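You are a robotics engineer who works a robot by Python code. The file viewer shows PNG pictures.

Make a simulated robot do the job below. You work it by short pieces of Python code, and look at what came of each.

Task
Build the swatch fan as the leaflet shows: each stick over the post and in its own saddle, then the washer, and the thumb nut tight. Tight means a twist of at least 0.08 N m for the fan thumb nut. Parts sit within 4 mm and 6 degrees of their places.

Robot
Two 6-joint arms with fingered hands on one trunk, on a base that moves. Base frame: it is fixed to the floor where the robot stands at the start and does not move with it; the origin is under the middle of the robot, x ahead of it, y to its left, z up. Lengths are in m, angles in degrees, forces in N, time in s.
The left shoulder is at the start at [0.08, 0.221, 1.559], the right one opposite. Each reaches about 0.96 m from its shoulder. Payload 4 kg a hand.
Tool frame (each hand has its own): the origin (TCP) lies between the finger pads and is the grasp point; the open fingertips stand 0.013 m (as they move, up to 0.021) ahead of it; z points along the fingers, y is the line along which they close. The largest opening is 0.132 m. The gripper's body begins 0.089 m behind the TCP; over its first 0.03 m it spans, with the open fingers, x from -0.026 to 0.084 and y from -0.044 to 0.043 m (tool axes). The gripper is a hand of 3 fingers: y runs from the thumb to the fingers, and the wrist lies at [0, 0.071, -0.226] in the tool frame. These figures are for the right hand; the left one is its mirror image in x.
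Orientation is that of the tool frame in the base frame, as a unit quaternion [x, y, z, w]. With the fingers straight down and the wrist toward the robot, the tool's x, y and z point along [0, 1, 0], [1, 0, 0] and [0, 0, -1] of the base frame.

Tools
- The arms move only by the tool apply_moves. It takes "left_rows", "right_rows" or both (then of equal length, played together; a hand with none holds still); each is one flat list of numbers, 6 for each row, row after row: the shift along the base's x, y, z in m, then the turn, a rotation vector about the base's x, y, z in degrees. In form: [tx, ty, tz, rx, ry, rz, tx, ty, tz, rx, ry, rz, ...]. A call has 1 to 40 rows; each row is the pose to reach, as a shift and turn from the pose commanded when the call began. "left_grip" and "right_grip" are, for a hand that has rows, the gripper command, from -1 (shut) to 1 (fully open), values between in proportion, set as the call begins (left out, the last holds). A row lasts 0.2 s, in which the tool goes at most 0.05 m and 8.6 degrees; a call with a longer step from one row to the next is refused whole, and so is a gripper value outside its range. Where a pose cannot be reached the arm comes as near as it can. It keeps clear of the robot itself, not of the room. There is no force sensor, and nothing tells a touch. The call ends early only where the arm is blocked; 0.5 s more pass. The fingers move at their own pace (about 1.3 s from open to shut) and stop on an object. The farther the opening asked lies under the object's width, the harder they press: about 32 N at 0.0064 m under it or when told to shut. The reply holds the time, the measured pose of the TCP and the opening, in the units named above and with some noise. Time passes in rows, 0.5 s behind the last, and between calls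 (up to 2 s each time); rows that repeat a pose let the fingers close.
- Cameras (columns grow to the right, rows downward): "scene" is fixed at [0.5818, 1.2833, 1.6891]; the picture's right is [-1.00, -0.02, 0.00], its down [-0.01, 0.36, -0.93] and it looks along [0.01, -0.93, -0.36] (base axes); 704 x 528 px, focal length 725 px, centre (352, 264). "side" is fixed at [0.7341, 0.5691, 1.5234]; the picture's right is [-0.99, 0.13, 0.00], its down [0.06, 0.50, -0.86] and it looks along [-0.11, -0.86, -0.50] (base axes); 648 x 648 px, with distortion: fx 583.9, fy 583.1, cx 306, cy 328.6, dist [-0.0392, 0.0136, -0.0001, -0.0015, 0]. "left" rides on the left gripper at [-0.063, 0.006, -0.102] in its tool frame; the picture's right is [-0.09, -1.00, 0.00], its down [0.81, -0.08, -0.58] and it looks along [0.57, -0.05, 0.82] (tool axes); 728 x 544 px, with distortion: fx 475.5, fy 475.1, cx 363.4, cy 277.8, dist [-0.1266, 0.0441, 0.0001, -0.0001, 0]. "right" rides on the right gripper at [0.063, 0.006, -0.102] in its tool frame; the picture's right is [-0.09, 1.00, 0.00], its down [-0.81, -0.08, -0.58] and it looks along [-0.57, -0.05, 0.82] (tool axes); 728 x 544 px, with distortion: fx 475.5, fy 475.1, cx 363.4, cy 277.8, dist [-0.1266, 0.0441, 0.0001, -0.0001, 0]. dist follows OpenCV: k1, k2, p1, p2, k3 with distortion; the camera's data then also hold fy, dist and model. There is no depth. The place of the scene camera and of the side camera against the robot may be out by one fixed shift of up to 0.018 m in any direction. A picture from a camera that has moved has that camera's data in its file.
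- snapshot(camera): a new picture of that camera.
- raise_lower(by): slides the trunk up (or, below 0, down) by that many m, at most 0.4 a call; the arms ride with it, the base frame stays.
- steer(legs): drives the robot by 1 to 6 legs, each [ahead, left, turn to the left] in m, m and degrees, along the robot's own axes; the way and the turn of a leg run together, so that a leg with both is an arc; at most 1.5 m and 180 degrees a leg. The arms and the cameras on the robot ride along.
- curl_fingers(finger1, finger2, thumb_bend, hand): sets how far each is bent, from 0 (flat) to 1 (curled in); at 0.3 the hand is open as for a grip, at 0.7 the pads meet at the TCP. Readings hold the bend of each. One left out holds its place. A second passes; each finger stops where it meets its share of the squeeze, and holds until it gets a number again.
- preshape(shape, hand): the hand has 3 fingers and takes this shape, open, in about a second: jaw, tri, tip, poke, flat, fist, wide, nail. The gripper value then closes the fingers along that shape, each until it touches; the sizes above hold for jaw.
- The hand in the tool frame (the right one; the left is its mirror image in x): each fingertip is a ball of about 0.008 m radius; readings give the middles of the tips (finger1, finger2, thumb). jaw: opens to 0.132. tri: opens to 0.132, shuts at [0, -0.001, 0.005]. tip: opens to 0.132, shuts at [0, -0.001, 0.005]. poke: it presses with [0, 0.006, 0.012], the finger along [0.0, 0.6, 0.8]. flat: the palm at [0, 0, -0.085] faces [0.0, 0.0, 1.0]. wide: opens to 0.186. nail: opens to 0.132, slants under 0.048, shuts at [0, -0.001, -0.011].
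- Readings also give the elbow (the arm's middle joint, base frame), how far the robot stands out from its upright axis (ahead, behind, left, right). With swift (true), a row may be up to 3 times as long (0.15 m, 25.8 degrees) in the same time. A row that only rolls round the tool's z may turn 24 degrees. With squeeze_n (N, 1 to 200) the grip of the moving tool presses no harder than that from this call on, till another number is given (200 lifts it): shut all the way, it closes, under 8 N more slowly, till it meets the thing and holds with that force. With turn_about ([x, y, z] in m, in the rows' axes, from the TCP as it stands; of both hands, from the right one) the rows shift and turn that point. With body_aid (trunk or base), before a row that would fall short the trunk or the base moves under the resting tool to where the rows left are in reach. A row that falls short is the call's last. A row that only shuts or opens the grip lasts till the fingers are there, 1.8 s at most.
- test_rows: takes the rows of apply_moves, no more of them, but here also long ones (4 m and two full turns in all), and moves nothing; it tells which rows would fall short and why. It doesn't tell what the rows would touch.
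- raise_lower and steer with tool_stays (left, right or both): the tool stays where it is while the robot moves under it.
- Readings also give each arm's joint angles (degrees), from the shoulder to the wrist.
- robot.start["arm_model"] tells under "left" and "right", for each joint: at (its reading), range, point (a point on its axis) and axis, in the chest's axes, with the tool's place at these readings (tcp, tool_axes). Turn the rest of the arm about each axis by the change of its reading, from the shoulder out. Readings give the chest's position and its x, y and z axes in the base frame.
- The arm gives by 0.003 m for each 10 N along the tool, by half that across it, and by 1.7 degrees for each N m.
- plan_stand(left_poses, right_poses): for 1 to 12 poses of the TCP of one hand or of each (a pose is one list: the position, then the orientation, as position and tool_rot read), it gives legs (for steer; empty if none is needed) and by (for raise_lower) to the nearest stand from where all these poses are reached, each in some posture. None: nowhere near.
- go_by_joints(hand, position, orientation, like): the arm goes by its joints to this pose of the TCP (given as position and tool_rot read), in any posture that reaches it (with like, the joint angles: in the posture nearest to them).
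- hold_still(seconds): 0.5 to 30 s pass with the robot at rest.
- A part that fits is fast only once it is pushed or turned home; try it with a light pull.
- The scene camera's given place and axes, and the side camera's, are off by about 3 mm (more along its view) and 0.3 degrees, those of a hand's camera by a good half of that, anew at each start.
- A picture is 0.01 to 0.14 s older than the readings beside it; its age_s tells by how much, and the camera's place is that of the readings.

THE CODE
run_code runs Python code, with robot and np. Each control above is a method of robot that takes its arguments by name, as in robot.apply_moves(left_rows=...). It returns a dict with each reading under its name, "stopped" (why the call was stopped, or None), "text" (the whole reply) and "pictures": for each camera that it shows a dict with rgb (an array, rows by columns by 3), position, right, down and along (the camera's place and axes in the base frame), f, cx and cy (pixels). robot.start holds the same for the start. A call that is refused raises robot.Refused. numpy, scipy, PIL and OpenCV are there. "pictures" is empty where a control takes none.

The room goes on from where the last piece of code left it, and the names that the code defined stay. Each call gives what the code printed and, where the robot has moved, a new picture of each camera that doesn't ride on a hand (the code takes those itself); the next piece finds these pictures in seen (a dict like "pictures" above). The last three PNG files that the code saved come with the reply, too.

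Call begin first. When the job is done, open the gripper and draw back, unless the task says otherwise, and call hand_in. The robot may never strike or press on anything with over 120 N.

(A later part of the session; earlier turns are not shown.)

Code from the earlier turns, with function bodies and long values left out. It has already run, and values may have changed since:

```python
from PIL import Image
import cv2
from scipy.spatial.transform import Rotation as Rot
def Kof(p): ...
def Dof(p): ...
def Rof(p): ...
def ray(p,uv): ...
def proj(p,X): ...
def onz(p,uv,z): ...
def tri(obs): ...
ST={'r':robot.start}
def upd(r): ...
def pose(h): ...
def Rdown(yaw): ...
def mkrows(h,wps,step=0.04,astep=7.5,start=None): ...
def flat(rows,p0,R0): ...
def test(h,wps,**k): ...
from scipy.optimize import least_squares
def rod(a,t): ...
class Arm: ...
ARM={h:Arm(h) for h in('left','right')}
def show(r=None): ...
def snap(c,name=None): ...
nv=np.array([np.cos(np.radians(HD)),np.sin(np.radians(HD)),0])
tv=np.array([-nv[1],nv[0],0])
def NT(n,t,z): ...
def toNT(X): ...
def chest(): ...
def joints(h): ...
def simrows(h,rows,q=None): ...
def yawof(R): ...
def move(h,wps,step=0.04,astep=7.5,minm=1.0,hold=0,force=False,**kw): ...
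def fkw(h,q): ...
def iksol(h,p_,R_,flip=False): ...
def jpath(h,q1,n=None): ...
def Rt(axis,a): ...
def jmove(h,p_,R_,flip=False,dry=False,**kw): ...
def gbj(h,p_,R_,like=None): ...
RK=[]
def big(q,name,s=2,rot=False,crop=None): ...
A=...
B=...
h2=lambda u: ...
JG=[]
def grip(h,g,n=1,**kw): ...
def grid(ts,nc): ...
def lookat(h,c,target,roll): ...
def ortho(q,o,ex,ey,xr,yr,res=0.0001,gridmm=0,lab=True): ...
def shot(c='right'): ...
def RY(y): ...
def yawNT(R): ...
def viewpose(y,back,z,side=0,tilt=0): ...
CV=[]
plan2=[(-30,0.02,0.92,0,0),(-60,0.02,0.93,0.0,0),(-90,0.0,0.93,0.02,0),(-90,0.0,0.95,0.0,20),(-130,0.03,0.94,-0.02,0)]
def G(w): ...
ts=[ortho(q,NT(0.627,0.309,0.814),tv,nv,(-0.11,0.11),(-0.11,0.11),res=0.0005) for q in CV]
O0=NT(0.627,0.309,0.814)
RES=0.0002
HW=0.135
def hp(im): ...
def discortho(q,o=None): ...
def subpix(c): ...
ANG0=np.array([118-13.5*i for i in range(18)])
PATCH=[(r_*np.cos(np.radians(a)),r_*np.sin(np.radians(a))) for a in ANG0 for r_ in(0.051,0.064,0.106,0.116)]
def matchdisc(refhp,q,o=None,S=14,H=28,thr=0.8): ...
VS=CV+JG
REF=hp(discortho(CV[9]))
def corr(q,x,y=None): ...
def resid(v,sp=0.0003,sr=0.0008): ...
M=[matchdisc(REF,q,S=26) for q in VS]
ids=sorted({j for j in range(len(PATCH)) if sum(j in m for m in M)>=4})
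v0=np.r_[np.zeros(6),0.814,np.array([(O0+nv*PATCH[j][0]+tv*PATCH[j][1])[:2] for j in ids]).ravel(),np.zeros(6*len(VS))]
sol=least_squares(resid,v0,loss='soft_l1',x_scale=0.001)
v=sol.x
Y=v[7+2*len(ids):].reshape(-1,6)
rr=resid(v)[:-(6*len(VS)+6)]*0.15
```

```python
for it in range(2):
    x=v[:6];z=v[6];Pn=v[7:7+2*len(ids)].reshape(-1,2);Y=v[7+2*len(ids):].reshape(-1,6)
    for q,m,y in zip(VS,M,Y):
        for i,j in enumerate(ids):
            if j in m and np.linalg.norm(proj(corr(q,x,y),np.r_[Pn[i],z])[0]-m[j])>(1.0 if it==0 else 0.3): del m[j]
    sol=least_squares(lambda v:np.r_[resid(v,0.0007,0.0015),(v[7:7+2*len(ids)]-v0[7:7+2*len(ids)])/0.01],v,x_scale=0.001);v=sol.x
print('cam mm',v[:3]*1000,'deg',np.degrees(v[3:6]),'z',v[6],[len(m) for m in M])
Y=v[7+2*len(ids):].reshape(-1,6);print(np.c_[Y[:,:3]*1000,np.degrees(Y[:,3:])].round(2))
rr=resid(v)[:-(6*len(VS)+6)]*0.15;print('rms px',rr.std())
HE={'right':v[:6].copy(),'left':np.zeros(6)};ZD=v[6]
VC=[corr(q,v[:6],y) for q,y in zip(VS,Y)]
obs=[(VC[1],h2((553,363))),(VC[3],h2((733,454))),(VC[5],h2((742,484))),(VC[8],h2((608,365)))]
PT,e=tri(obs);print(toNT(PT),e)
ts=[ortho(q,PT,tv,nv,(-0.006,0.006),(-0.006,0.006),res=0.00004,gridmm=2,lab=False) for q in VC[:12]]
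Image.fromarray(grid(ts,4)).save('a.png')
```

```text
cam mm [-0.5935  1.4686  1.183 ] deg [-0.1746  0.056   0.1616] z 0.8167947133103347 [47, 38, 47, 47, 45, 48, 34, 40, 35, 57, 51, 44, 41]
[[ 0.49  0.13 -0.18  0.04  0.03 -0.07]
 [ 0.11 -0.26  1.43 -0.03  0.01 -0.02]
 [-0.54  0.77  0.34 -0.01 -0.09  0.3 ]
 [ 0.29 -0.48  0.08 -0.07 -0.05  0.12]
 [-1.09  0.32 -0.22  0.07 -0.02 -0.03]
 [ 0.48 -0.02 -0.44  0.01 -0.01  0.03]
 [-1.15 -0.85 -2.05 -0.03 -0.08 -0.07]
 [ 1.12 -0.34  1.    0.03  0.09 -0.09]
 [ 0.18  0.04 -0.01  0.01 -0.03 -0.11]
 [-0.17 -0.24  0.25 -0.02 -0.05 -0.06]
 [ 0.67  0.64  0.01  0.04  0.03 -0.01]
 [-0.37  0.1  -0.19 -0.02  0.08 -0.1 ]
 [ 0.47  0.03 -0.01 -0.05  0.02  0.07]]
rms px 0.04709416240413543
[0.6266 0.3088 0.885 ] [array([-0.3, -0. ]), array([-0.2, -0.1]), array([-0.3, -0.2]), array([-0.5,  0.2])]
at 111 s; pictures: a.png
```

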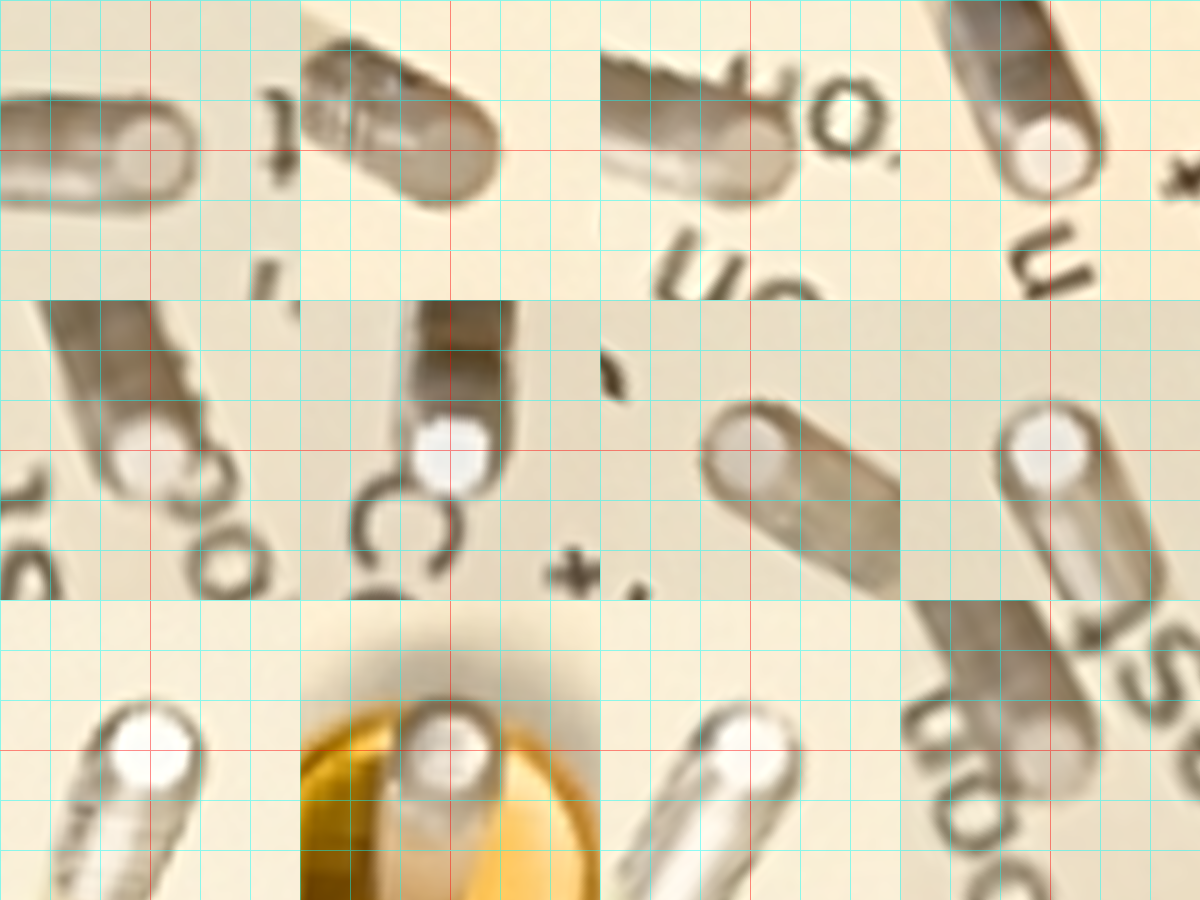

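```python
def dirNT(a): return nv*np.cos(np.radians(a))+tv*np.sin(np.radians(a))
PXY=PT*[1,1,0];UP=np.array([0,0,1.])
def sadview(q,a,z):
    return ortho(q,PXY+UP*z+dirNT(a)*0.08,dirNT(a+90),dirNT(a),(-0.015,0.015),(-0.012,0.012),res=0.00008,gridmm=5)
ts=[sadview(VC[k],118,0.825) for k in (0,3,8,9)]+[sadview(VC[k],118-13.5*8,0.845) for k in (1,5,11,9)]+[sadview(VC[k],118-13.5*17,0.8675) for k in (5,8,9,12)]
Image.fromarray(grid(ts,4)).save('a.png')
# inner faces (vertical planes)
def face(q,a,z,r=0.077):
    return ortho(q,PXY+UP*z+dirNT(a)*r,dirNT(a+90),-UP,(-0.015,0.015),(-0.012,0.012),res=0.00008,gridmm=5)
ts=[face(VC[k],118,0.825) for k in (0,1,3,8)]+[face(VC[k],118-13.5*8,0.845) for k in (3,4,5,11)]+[face(VC[k],118-13.5*17,0.8675) for k in (6,7,8,10)]
Image.fromarray(grid(ts,4)).save('b.png')
```

```text
at 111 s; pictures: a.png, b.png
```

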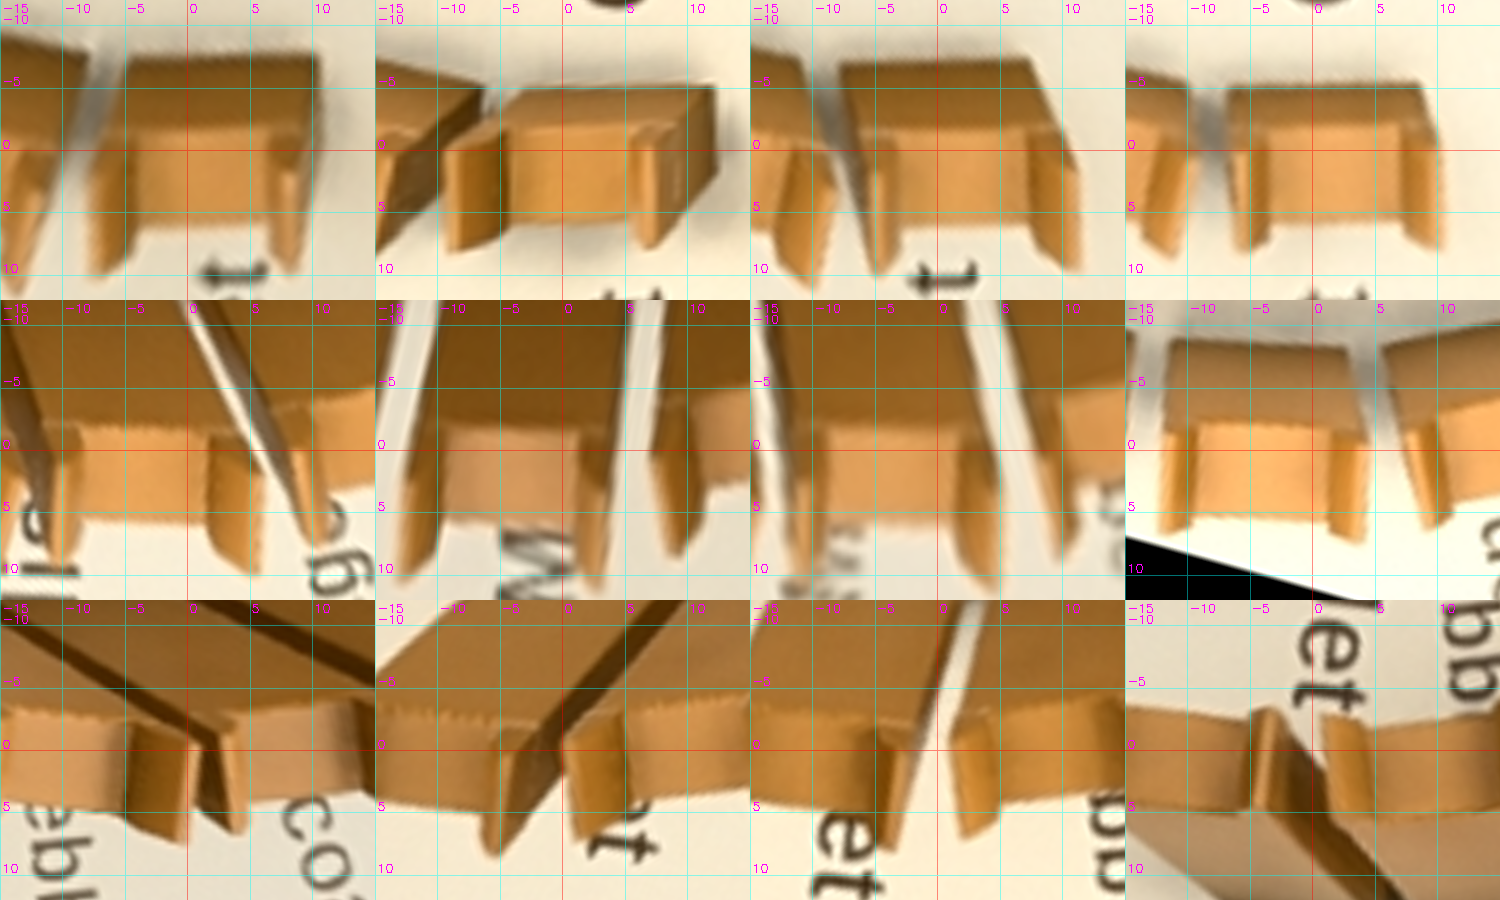

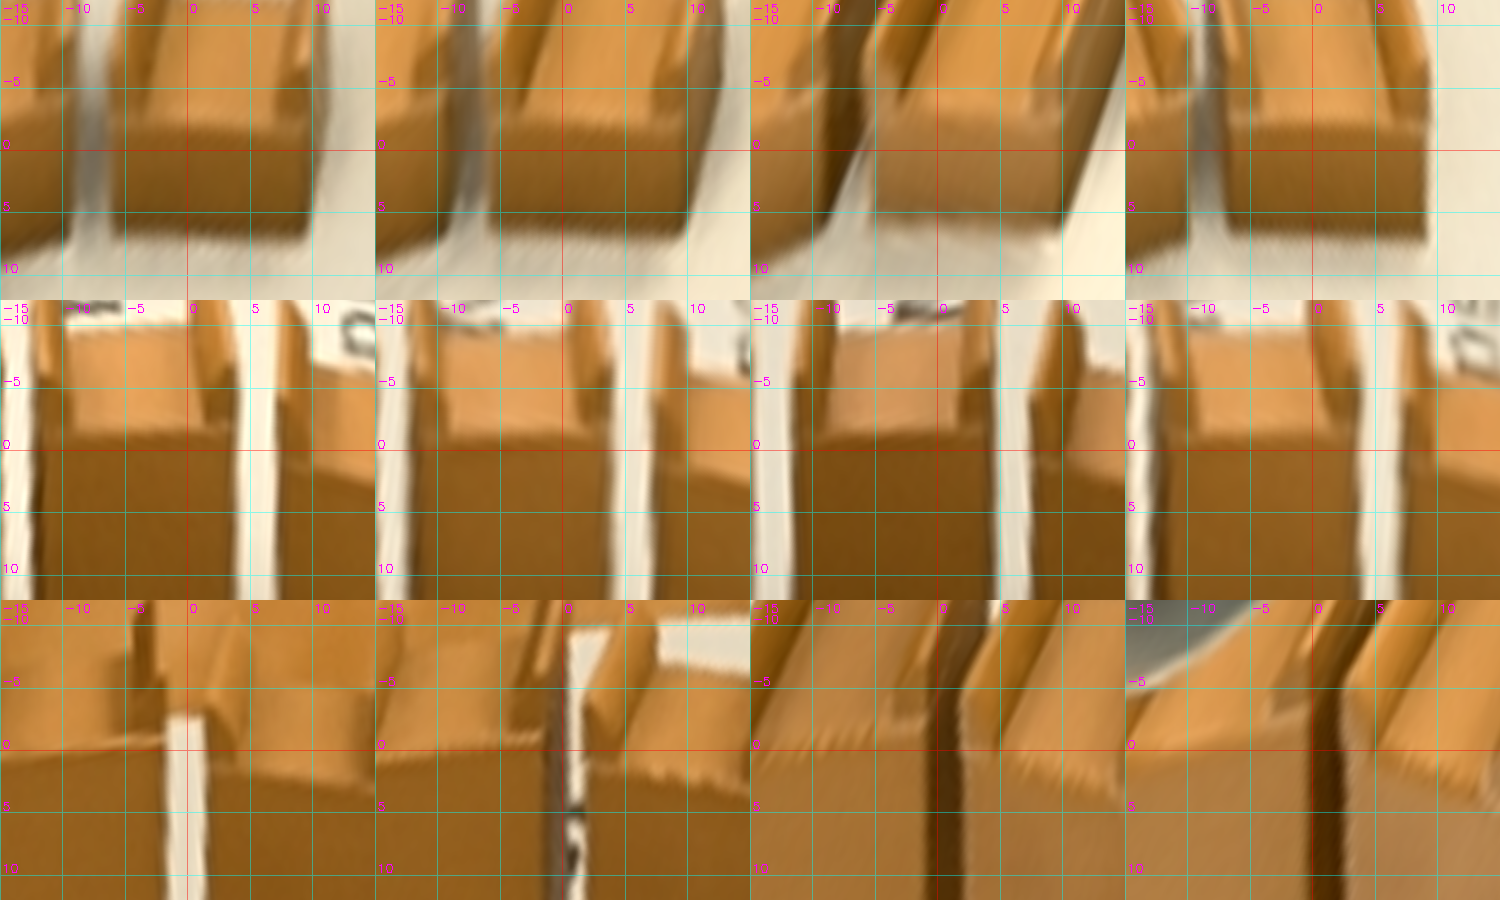

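```python
NAMES='Garnet Poppy Apricot Saffron Lemon Sage Forest Lagoon Mist Cobalt Ink Iris Lilac Fuchsia Blush Cocoa Pebble Jet'.split()
SANG=np.array([118.9-14*i for i in range(18)])
def cq(q): return corr(q,HE[q.get('cam','right')])
RKc=[cq(q) for q in RK]
for k in A:
    o=[]
    for i in(0,1):
        if A[k][i]:
            X,e=tri([(RKc[0],h2(A[k][i])),(RKc[1],h2(B[k][i]))]);o.append(toNT(X))
    print(k,*o)
Image.fromarray(ortho(RKc[0],NT(0,0,0.824),tv,nv,(-0.25,0.07),(0.50,0.76),res=0.00022,gridmm=10)).save('a.png')
Image.fromarray(ortho(RKc[1],NT(0,0,0.824),tv,nv,(-0.25,0.07),(0.62,0.90),res=0.00022,gridmm=10)).save('b.png')
```

```text
Lilac [ 0.6674 -0.2239  0.8232]
Sage [ 0.6666 -0.1859  0.8222]
Blush [ 0.6892 -0.1284  0.8142]
Saffron [ 0.6573 -0.0927  0.8232]
Forest [ 0.6875 -0.157   0.8237] [ 0.8144 -0.1529  0.8235]
Garnet [ 0.6855 -0.0945  0.8238] [ 0.8125 -0.0914  0.824 ]
Pebble [ 0.687  -0.0664  0.8243] [ 0.8132 -0.0657  0.8252]
Poppy [ 0.6836 -0.0321  0.8242] [ 0.8112 -0.0289  0.8238]
Iris [0.7295 0.002  0.829 ] [0.8552 0.0033 0.8151]
Jet [0.8603 0.0299 0.8165] [0.7349 0.0278 0.8251]
Fuchsia [ 0.7649 -0.2216  0.8245] [ 0.8926 -0.2191  0.8135]
Apricot [ 0.7597 -0.196   0.8242] [ 0.8851 -0.1931  0.8142]
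Mist [ 0.8493 -0.1603  0.8136] [ 0.8427 -0.0334  0.818 ]
Lagoon [ 0.8789 -0.1471  0.8154] [ 0.8704 -0.0213  0.8194]
Lemon [ 0.6589 -0.1577  0.8214]
Cocoa [ 0.6571 -0.0639  0.8218]
Ink [ 0.655  -0.0013  0.8227]
Cobalt [0.7164 0.0305 0.8209]
nut [ 0.7247 -0.2013  0.8245]
at 111 s; pictures: a.png, b.png
```

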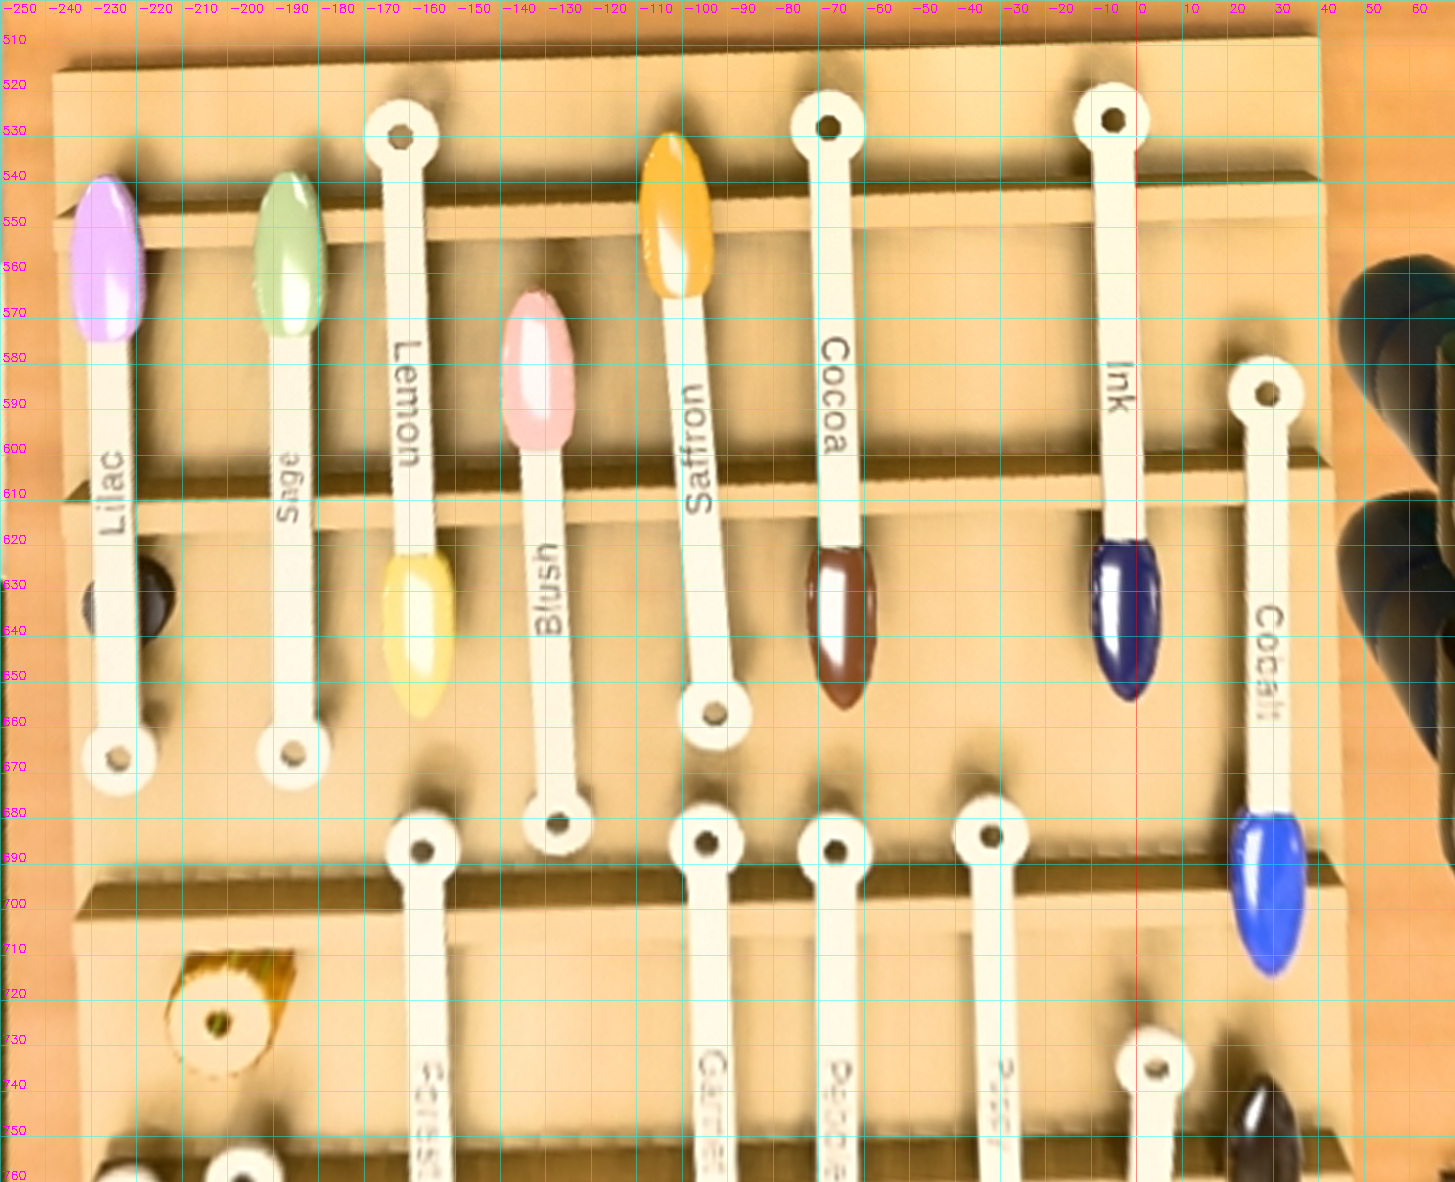

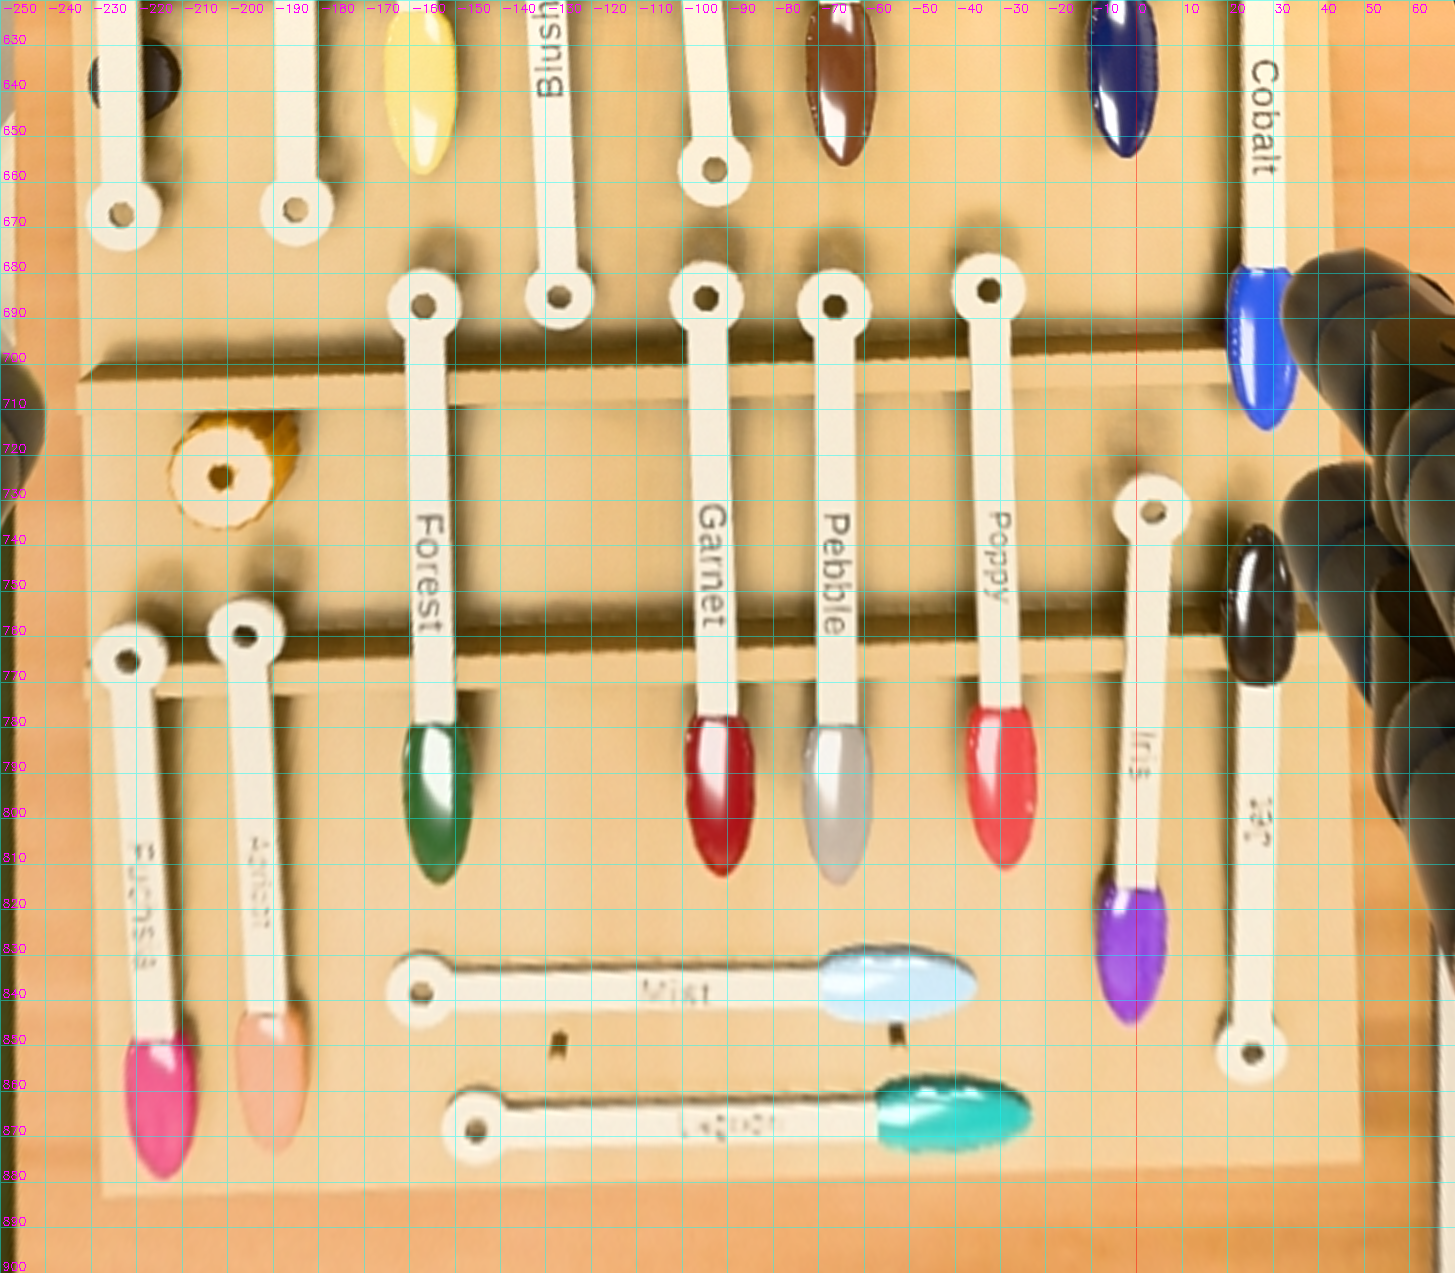

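```python
def basNT():
    b=ST['r']['robot x, y, heading'];return toNT([b[0],b[1],0])[:2],b[2]
print(basNT(),toNT(pose('left')[0]),joints('left'))
def margin_at(h,p_,R_,dt=0,dz=0,dn=0):
    c,C=chest();c=c+tv*dt+UP*dz+nv*dn
    S=ARM[h].sols(C.T@(np.array(p_)-c),C.T@R_.as_matrix())
    if not S: return -99,None
    q=S[0];m=min(ARM[h].margin(q),q[3]-12)
    return m,q
for dz in(0,-0.05,-0.1,-0.15):
    print(dz,[ (round(m),np.round(q)) if q is not None else None for m,q in [margin_at('right',NT(0.731,-0.093,z),RY(90),0,dz) for z in(0.815,0.90)]])
def placepose(i,z,d=0.045):
    return PXY+dirNT(SANG[i])*d+UP*z,RY(SANG[i]+90)
for dt in(-0.25,-0.15,-0.05,0.05,0.15):
  for dz in (0,-0.08):
    print(dt,dz,[round(min(margin_at('right',*placepose(i,z),dt,dz)[0] for z in(0.83+0.0024*i,0.90))) for i in range(18)])
```

```text
(array([0.1747, 0.3734]), -26.1) [0.5001 0.7692 0.9797] [ 77.8  -6.8   0.   80.8  80.4 -92.1 121.3]
0 [None, (37, array([ 20.,  25.,   0.,  49., -42., -65., -94.]))]
-0.05 [(22, array([ 20.,  30.,   0.,  34., -46., -58., -86.])), (42, array([  20.,   22.,    0.,   63.,  -39.,  -73., -102.]))]
-0.1 [(42, array([ 20.,  24.,   0.,  54., -41., -68., -97.])), (35, array([  20.,   20.,    0.,   73.,  -38.,  -80., -107.]))]
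-0.15 [(40, array([  20.,   21.,    0.,   66.,  -39.,  -75., -104.])), (28, array([  20.,   20.,    0.,   81.,  -37.,  -87., -113.]))]
-0.25 0 [-99, -99, -99, -99, -99, -99, -99, -99, -99, -99, -99, -99, -99, -99, -99, -99, -99, -99]
-0.25 -0.08 [24, 35, 27, 14, -99, -99, -99, -99, -99, -99, -99, -99, -99, -99, -99, 3, 7, 13]
-0.15 0 [19, 35, 29, 19, -99, -99, -99, -99, -99, -99, -99, -99, -99, -99, -99, 8, 11, 16]
-0.15 -0.08 [14, 31, 46, 41, 34, 27, 20, 14, 8, 3, -2, -6, -9, -10, -10, -7, -3, 4]
-0.05 0 [3, 25, 43, 46, 41, 36, 30, 24, 18, 13, 10, 6, 2, 0, -1, 0, 3, 7]
-0.05 -0.08 [1, 19, 35, 43, 36, 28, 21, 14, 7, 1, -5, -10, -13, -16, -16, -14, -10, -5]
0.05 0 [3, 6, 28, 45, 52, 44, 36, 29, 22, 16, 10, 5, 1, -2, -4, -4, -3, 1]
0.05 -0.08 [1, 3, 22, 37, 41, 34, 26, 18, 11, 4, -2, -8, -13, -16, -18, -18, -16, -12]
0.15 0 [28, 4, 5, 27, 45, 52, 44, 36, 29, 22, 15, 10, 5, 0, -3, -5, -5, -4]
0.15 -0.08 [22, 2, 3, 21, 37, 41, 33, 26, 18, 11, 4, -3, -8, -13, -17, -19, -19, -17]
at 111 s; pictures: none, as the robot has not moved
```

```python
pL,RL=pose('left')
move('left',[(NT(0.33,0.80,1.0),Rt([0,0,1],10)*RL)])
print(joints('left'))
grip('right',G(0.02))
move('right',[(NT(0.60,0.22,1.0),Rt(tv,-15)*RY(-110))])
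jmove('right',NT(0.66,0.06,1.0),RY(90),dry=True)
```

```text
NOT MOVED margin -4.741881208383234
[[  84.   -8.    0.   83.   79.  -96.  121.]
 [  91.   -9.    0.   84.   78. -101.  121.]
 [  98.   -8.    0.   85.   76. -106.  120.]
 [ 105.   -8.    0.   84.   75. -111.  120.]
 [ 112.   -6.    0.   84.   74. -115.  119.]]
Traceback (most recent call last):
  File "code34", line 3, in <module>
    move('left',[(NT(0.33,0.80,1.0),Rt([0,0,1],10)*RL)])
    ~~~~^^^^^^^^^^^^^^^^^^^^^^^^^^^^^^^^^^^^^^^^^^^^^^^^
  File "code7", line 25, in move
    print('NOT MOVED margin',w);print(np.round(qs));raise RuntimeError('margin')
                                                    ^^^^^^^^^^^^^^^^^^^^^^^^^^^^
RuntimeError: margin
at 111 s; pictures: none, as the robot has not moved
```

```python
LPARK=np.array([85,0,0,92,40,-80,100.])
print(toNT(fkw('left',LPARK)[0]),fkw('left',LPARK)[1].as_matrix()[:,2])
for a,b in jpath('left',LPARK)[::2]: print(toNT(a))
def qmove(h,q1,**kw):
    path=jpath(h,np.array(q1,float));pm,Rm=pose(h);p0,R0=fkw(h,joints(h));n=len(path)
    path=[(a+(pm-p0),b) for a,b in path]
    return move(h,path,step=0.048,astep=8.4,force=True,**kw)
qmove('left',LPARK);print(joints('left'))
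grip('right',G(0.02))
move('right',[(NT(0.60,0.22,1.0),Rt(tv,-15)*RY(-110))])
jmove('right',NT(0.66,0.06,1.0),RY(90),dry=True)
```

```text
[0.3604 0.9944 0.956 ] [ 0.0408  0.0405 -0.9983]
[0.4893 0.792  0.9696]
[0.4679 0.8387 0.9527]
[0.4388 0.8894 0.9438]
[0.4026 0.942  0.9444]
[0.3604 0.9944 0.956 ]
[ 84.9   0.2   0.   91.8  39.8 -80.2 100.1]
[  3.   4.   0.  94. -40. -95. -98.]
[0.6049 0.2093 1.0014] [ 0.26 -0.18 -0.95] -132
[0.6141 0.1998 1.0011] [ 0.27 -0.24 -0.93] -128
[0.6232 0.1909 1.0014] [ 0.3  -0.29 -0.91] -124
[0.6322 0.1827 1.0024] [ 0.32 -0.34 -0.88] -121
[0.6411 0.1753 1.0039] [ 0.34 -0.39 -0.86] -117
[0.6498 0.1686 1.0057] [ 0.37 -0.42 -0.83] -114
[0.6583 0.1626 1.0078] [ 0.4  -0.46 -0.79] -110
[0.6665 0.1574 1.0102] [ 0.43 -0.48 -0.76] -107
[0.6744 0.153  1.0126] [ 0.46 -0.5  -0.73] -103
[0.682  0.1492 1.015 ] [ 0.49 -0.52 -0.7 ] -99
[0.6891 0.1461 1.0173] [ 0.52 -0.52 -0.68] -94
[0.6958 0.1437 1.0195] [ 0.55 -0.53 -0.65] -89
[0.7021 0.1418 1.0215] [ 0.58 -0.52 -0.63] -84
[0.7078 0.1405 1.0231] [ 0.61 -0.51 -0.61] -78
[0.7131 0.1395 1.0245] [ 0.63 -0.5  -0.59] -71
[0.7178 0.1389 1.0254] [ 0.66 -0.48 -0.58] -64
[0.7219 0.1386 1.0259] [ 0.68 -0.46 -0.57] -56
[0.7255 0.1385 1.026 ] [ 0.7  -0.44 -0.57] -47
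[0.7284 0.1385 1.0256] [ 0.71 -0.41 -0.57] -38
[0.7307 0.1385 1.0248] [ 0.72 -0.39 -0.57] -29
[0.7324 0.1384 1.0236] [ 0.73 -0.36 -0.58] -20
[0.7335 0.1382 1.022 ] [ 0.73 -0.32 -0.6 ] -11
[0.7339 0.1378 1.0201] [ 0.73 -0.29 -0.61] -4
[0.7337 0.137  1.0178] [ 0.73 -0.26 -0.63] 3
[0.7329 0.136  1.0153] [ 0.72 -0.23 -0.66] 10
[0.7315 0.1345 1.0127] [ 0.7  -0.2  -0.68] 15
[0.7294 0.1325 1.0099] [ 0.68 -0.17 -0.71] 20
[0.7268 0.13   1.007 ] [ 0.65 -0.14 -0.74] 25
[0.7235 0.127  1.0043] [ 0.62 -0.12 -0.77] 29
[0.7198 0.1235 1.0016] [ 0.59 -0.1  -0.8 ] 33
[0.7155 0.1193 0.9992] [ 0.55 -0.07 -0.83] 36
[0.7107 0.1146 0.997 ] [ 0.5  -0.06 -0.86] 39
[0.7055 0.1094 0.9953] [ 0.45 -0.04 -0.89] 43
[0.6999 0.1036 0.994 ] [ 0.4  -0.03 -0.92] 46
[0.6939 0.0974 0.9932] [ 0.34 -0.02 -0.94] 49
[0.6876 0.0906 0.9931] [ 0.27 -0.01 -0.96] 52
[0.681  0.0835 0.9937] [ 0.21 -0.   -0.98] 55
[0.6742 0.0759 0.995 ] [ 0.14 -0.   -0.99] 58
[0.6672 0.0681 0.9971] [ 0.07  0.   -1.  ] 61
[0.66 0.06 1.  ] [ 0.  0. -1.] 64
at 118 s; pictures: scene, side
```

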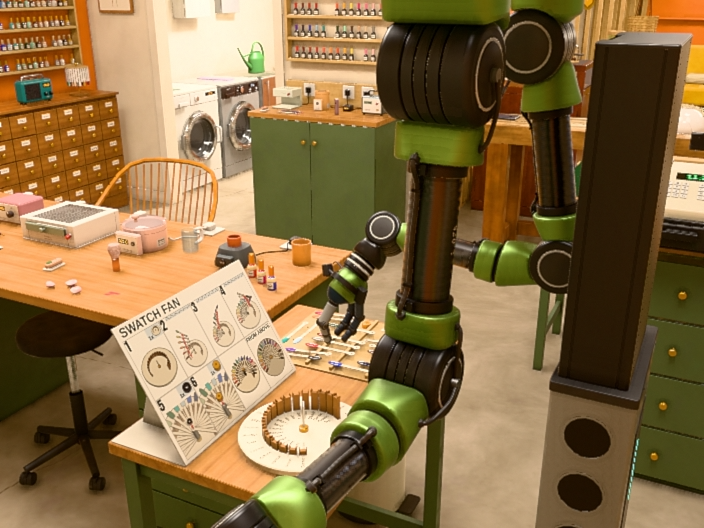

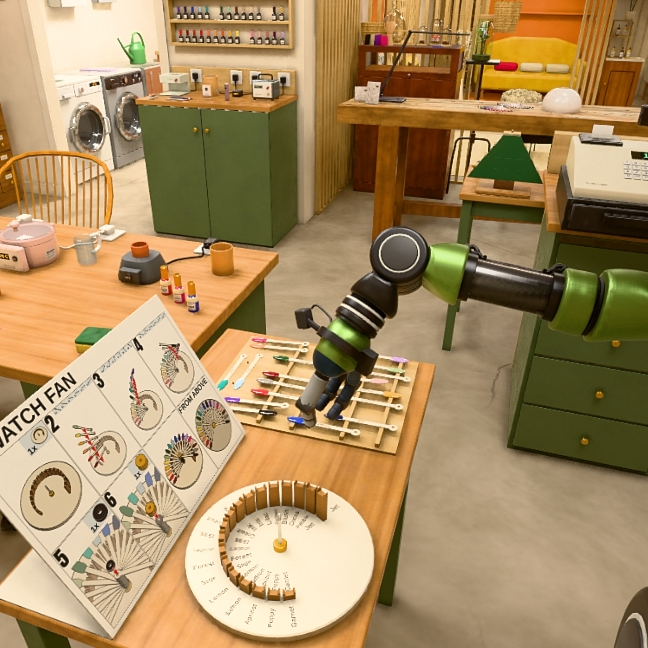

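```python
def shoulder(h):
    c,C=chest();return c+C@ARM[h].pt[1]
def relyaw(h,p_,R_):
    d=np.array(p_)-shoulder(h);return (yawof(R_)-np.degrees(np.arctan2(d[1],d[0]))+180)%360-180
def transit(h,p1,R1,via=(),dry=False,mm=6,**kw):
    p0,R0=pose(h);pts=[p0]+[np.array(x) for x in via]+[np.array(p1)]
    L=np.r_[0,np.cumsum([np.linalg.norm(b-a) for a,b in zip(pts[:-1],pts[1:])])]+np.arange(len(pts))*1e-6
    y0,y1=yawof(R0),yawof(R1)
    dy=relyaw(h,p1,R1)-relyaw(h,p0,R0);dyy=(y1-y0+180)%360-180
    dyy+=360*round((dy-dyy)/360)
    T0=(R0*Rdown(y0).inv()).as_rotvec();T1=(R1*Rdown(y1).inv()).as_rotvec()
    n=max(1,int(np.ceil(L[-1]/0.035)),int(np.ceil(abs(dyy)/7)),int(np.ceil(np.degrees(np.linalg.norm(T1-T0))/5)))
    c,C=chest();sh=shoulder(h);q=joints(h);base=[];need=[]
    for i in range(1,n+1):
        s=i/n;p_=np.array([np.interp(s*L[-1],L,[x[k] for x in pts]) for k in range(3)])
        R_=Rot.from_rotvec(T0+(T1-T0)*s)*Rdown(y0+dyy*s)
        d=(p_-sh)*[1,1,0];d/=np.linalg.norm(d);ax=np.cross(d,UP)
        for tau in range(0,50,2):
            q2,ok=ARM[h].ik(C.T@(p_-c),C.T@(Rt(ax,tau)*R_).as_matrix(),q)
            if ok and 115-abs(q2[5])>=mm and q2[3]>14: break
        q=q2 if ok else q;base.append((p_,R_,ax));need.append(tau)
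    need=np.array(need,float);need[-1]=0
    tau=np.array([max(need[j]-3*abs(i-j) for j in range(n)) for i in range(n)])
    wps=[(p_,Rt(ax,t_)*R_) for (p_,R_,ax),t_ in zip(base,tau)]
    if tau[-1]>0: wps.append((np.array(p1),R1))
    if dry:
        w,qs=simrows(h,mkrows(h,wps,0.048,8.4,start=(p0,R0)));print('turn',round(dyy),'tilt',tau.max(),'margin',w);return w
    return move(h,wps,step=0.048,astep=8.4,**kw)
transit('right',NT(0.66,0.06,1.0),RY(90),dry=True)
transit('right',NT(0.66,0.06,1.0),RY(90))
upd(robot.steer(legs=[[0,-0.15,0]]));upd(robot.raise_lower(by=-0.07))
print(basNT(),toNT(pose('right')[0]),joints('right'),chest()[0])
```

```text
turn 199 tilt 26.0 margin 6.16237614044438
(array([0.1673, 0.217 ]), -26.4) [ 0.6609 -0.0895  0.9305] [  2.6   3.7   0.   95.5 -39.9 -95.4 -98. ] [0.2545 0.1204 1.5109]
at 128 s; pictures: scene, side
```

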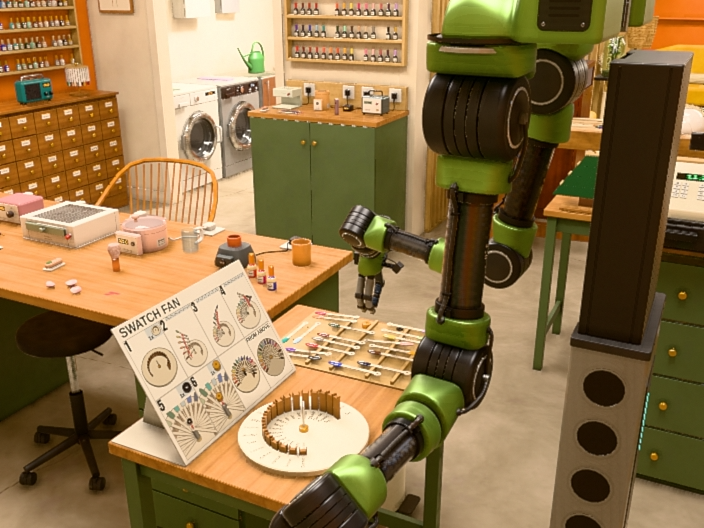

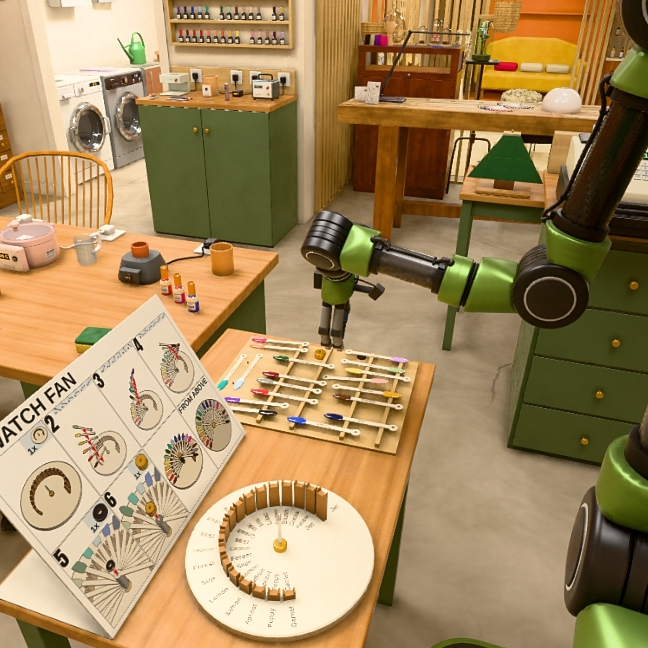

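```python
GV=[]
grip('right',G(0.08))
for n_,t_,z_,y_ in [(0.66,-0.093,0.88,91.4),(0.70,-0.06,0.86,110),(0.725,-0.0935,0.85,91.4)]:
    move('right',[(NT(n_,t_,z_),RY(y_))],hold=1);GV.append(cq(shot()))
big(GV[0],'a.png');big(GV[2],'b.png')
print(toNT(pose('right')[0]))
```

```text
[ 0.7245 -0.0933  0.8485]
at 133 s; pictures: scene, side, a.png, b.png
```

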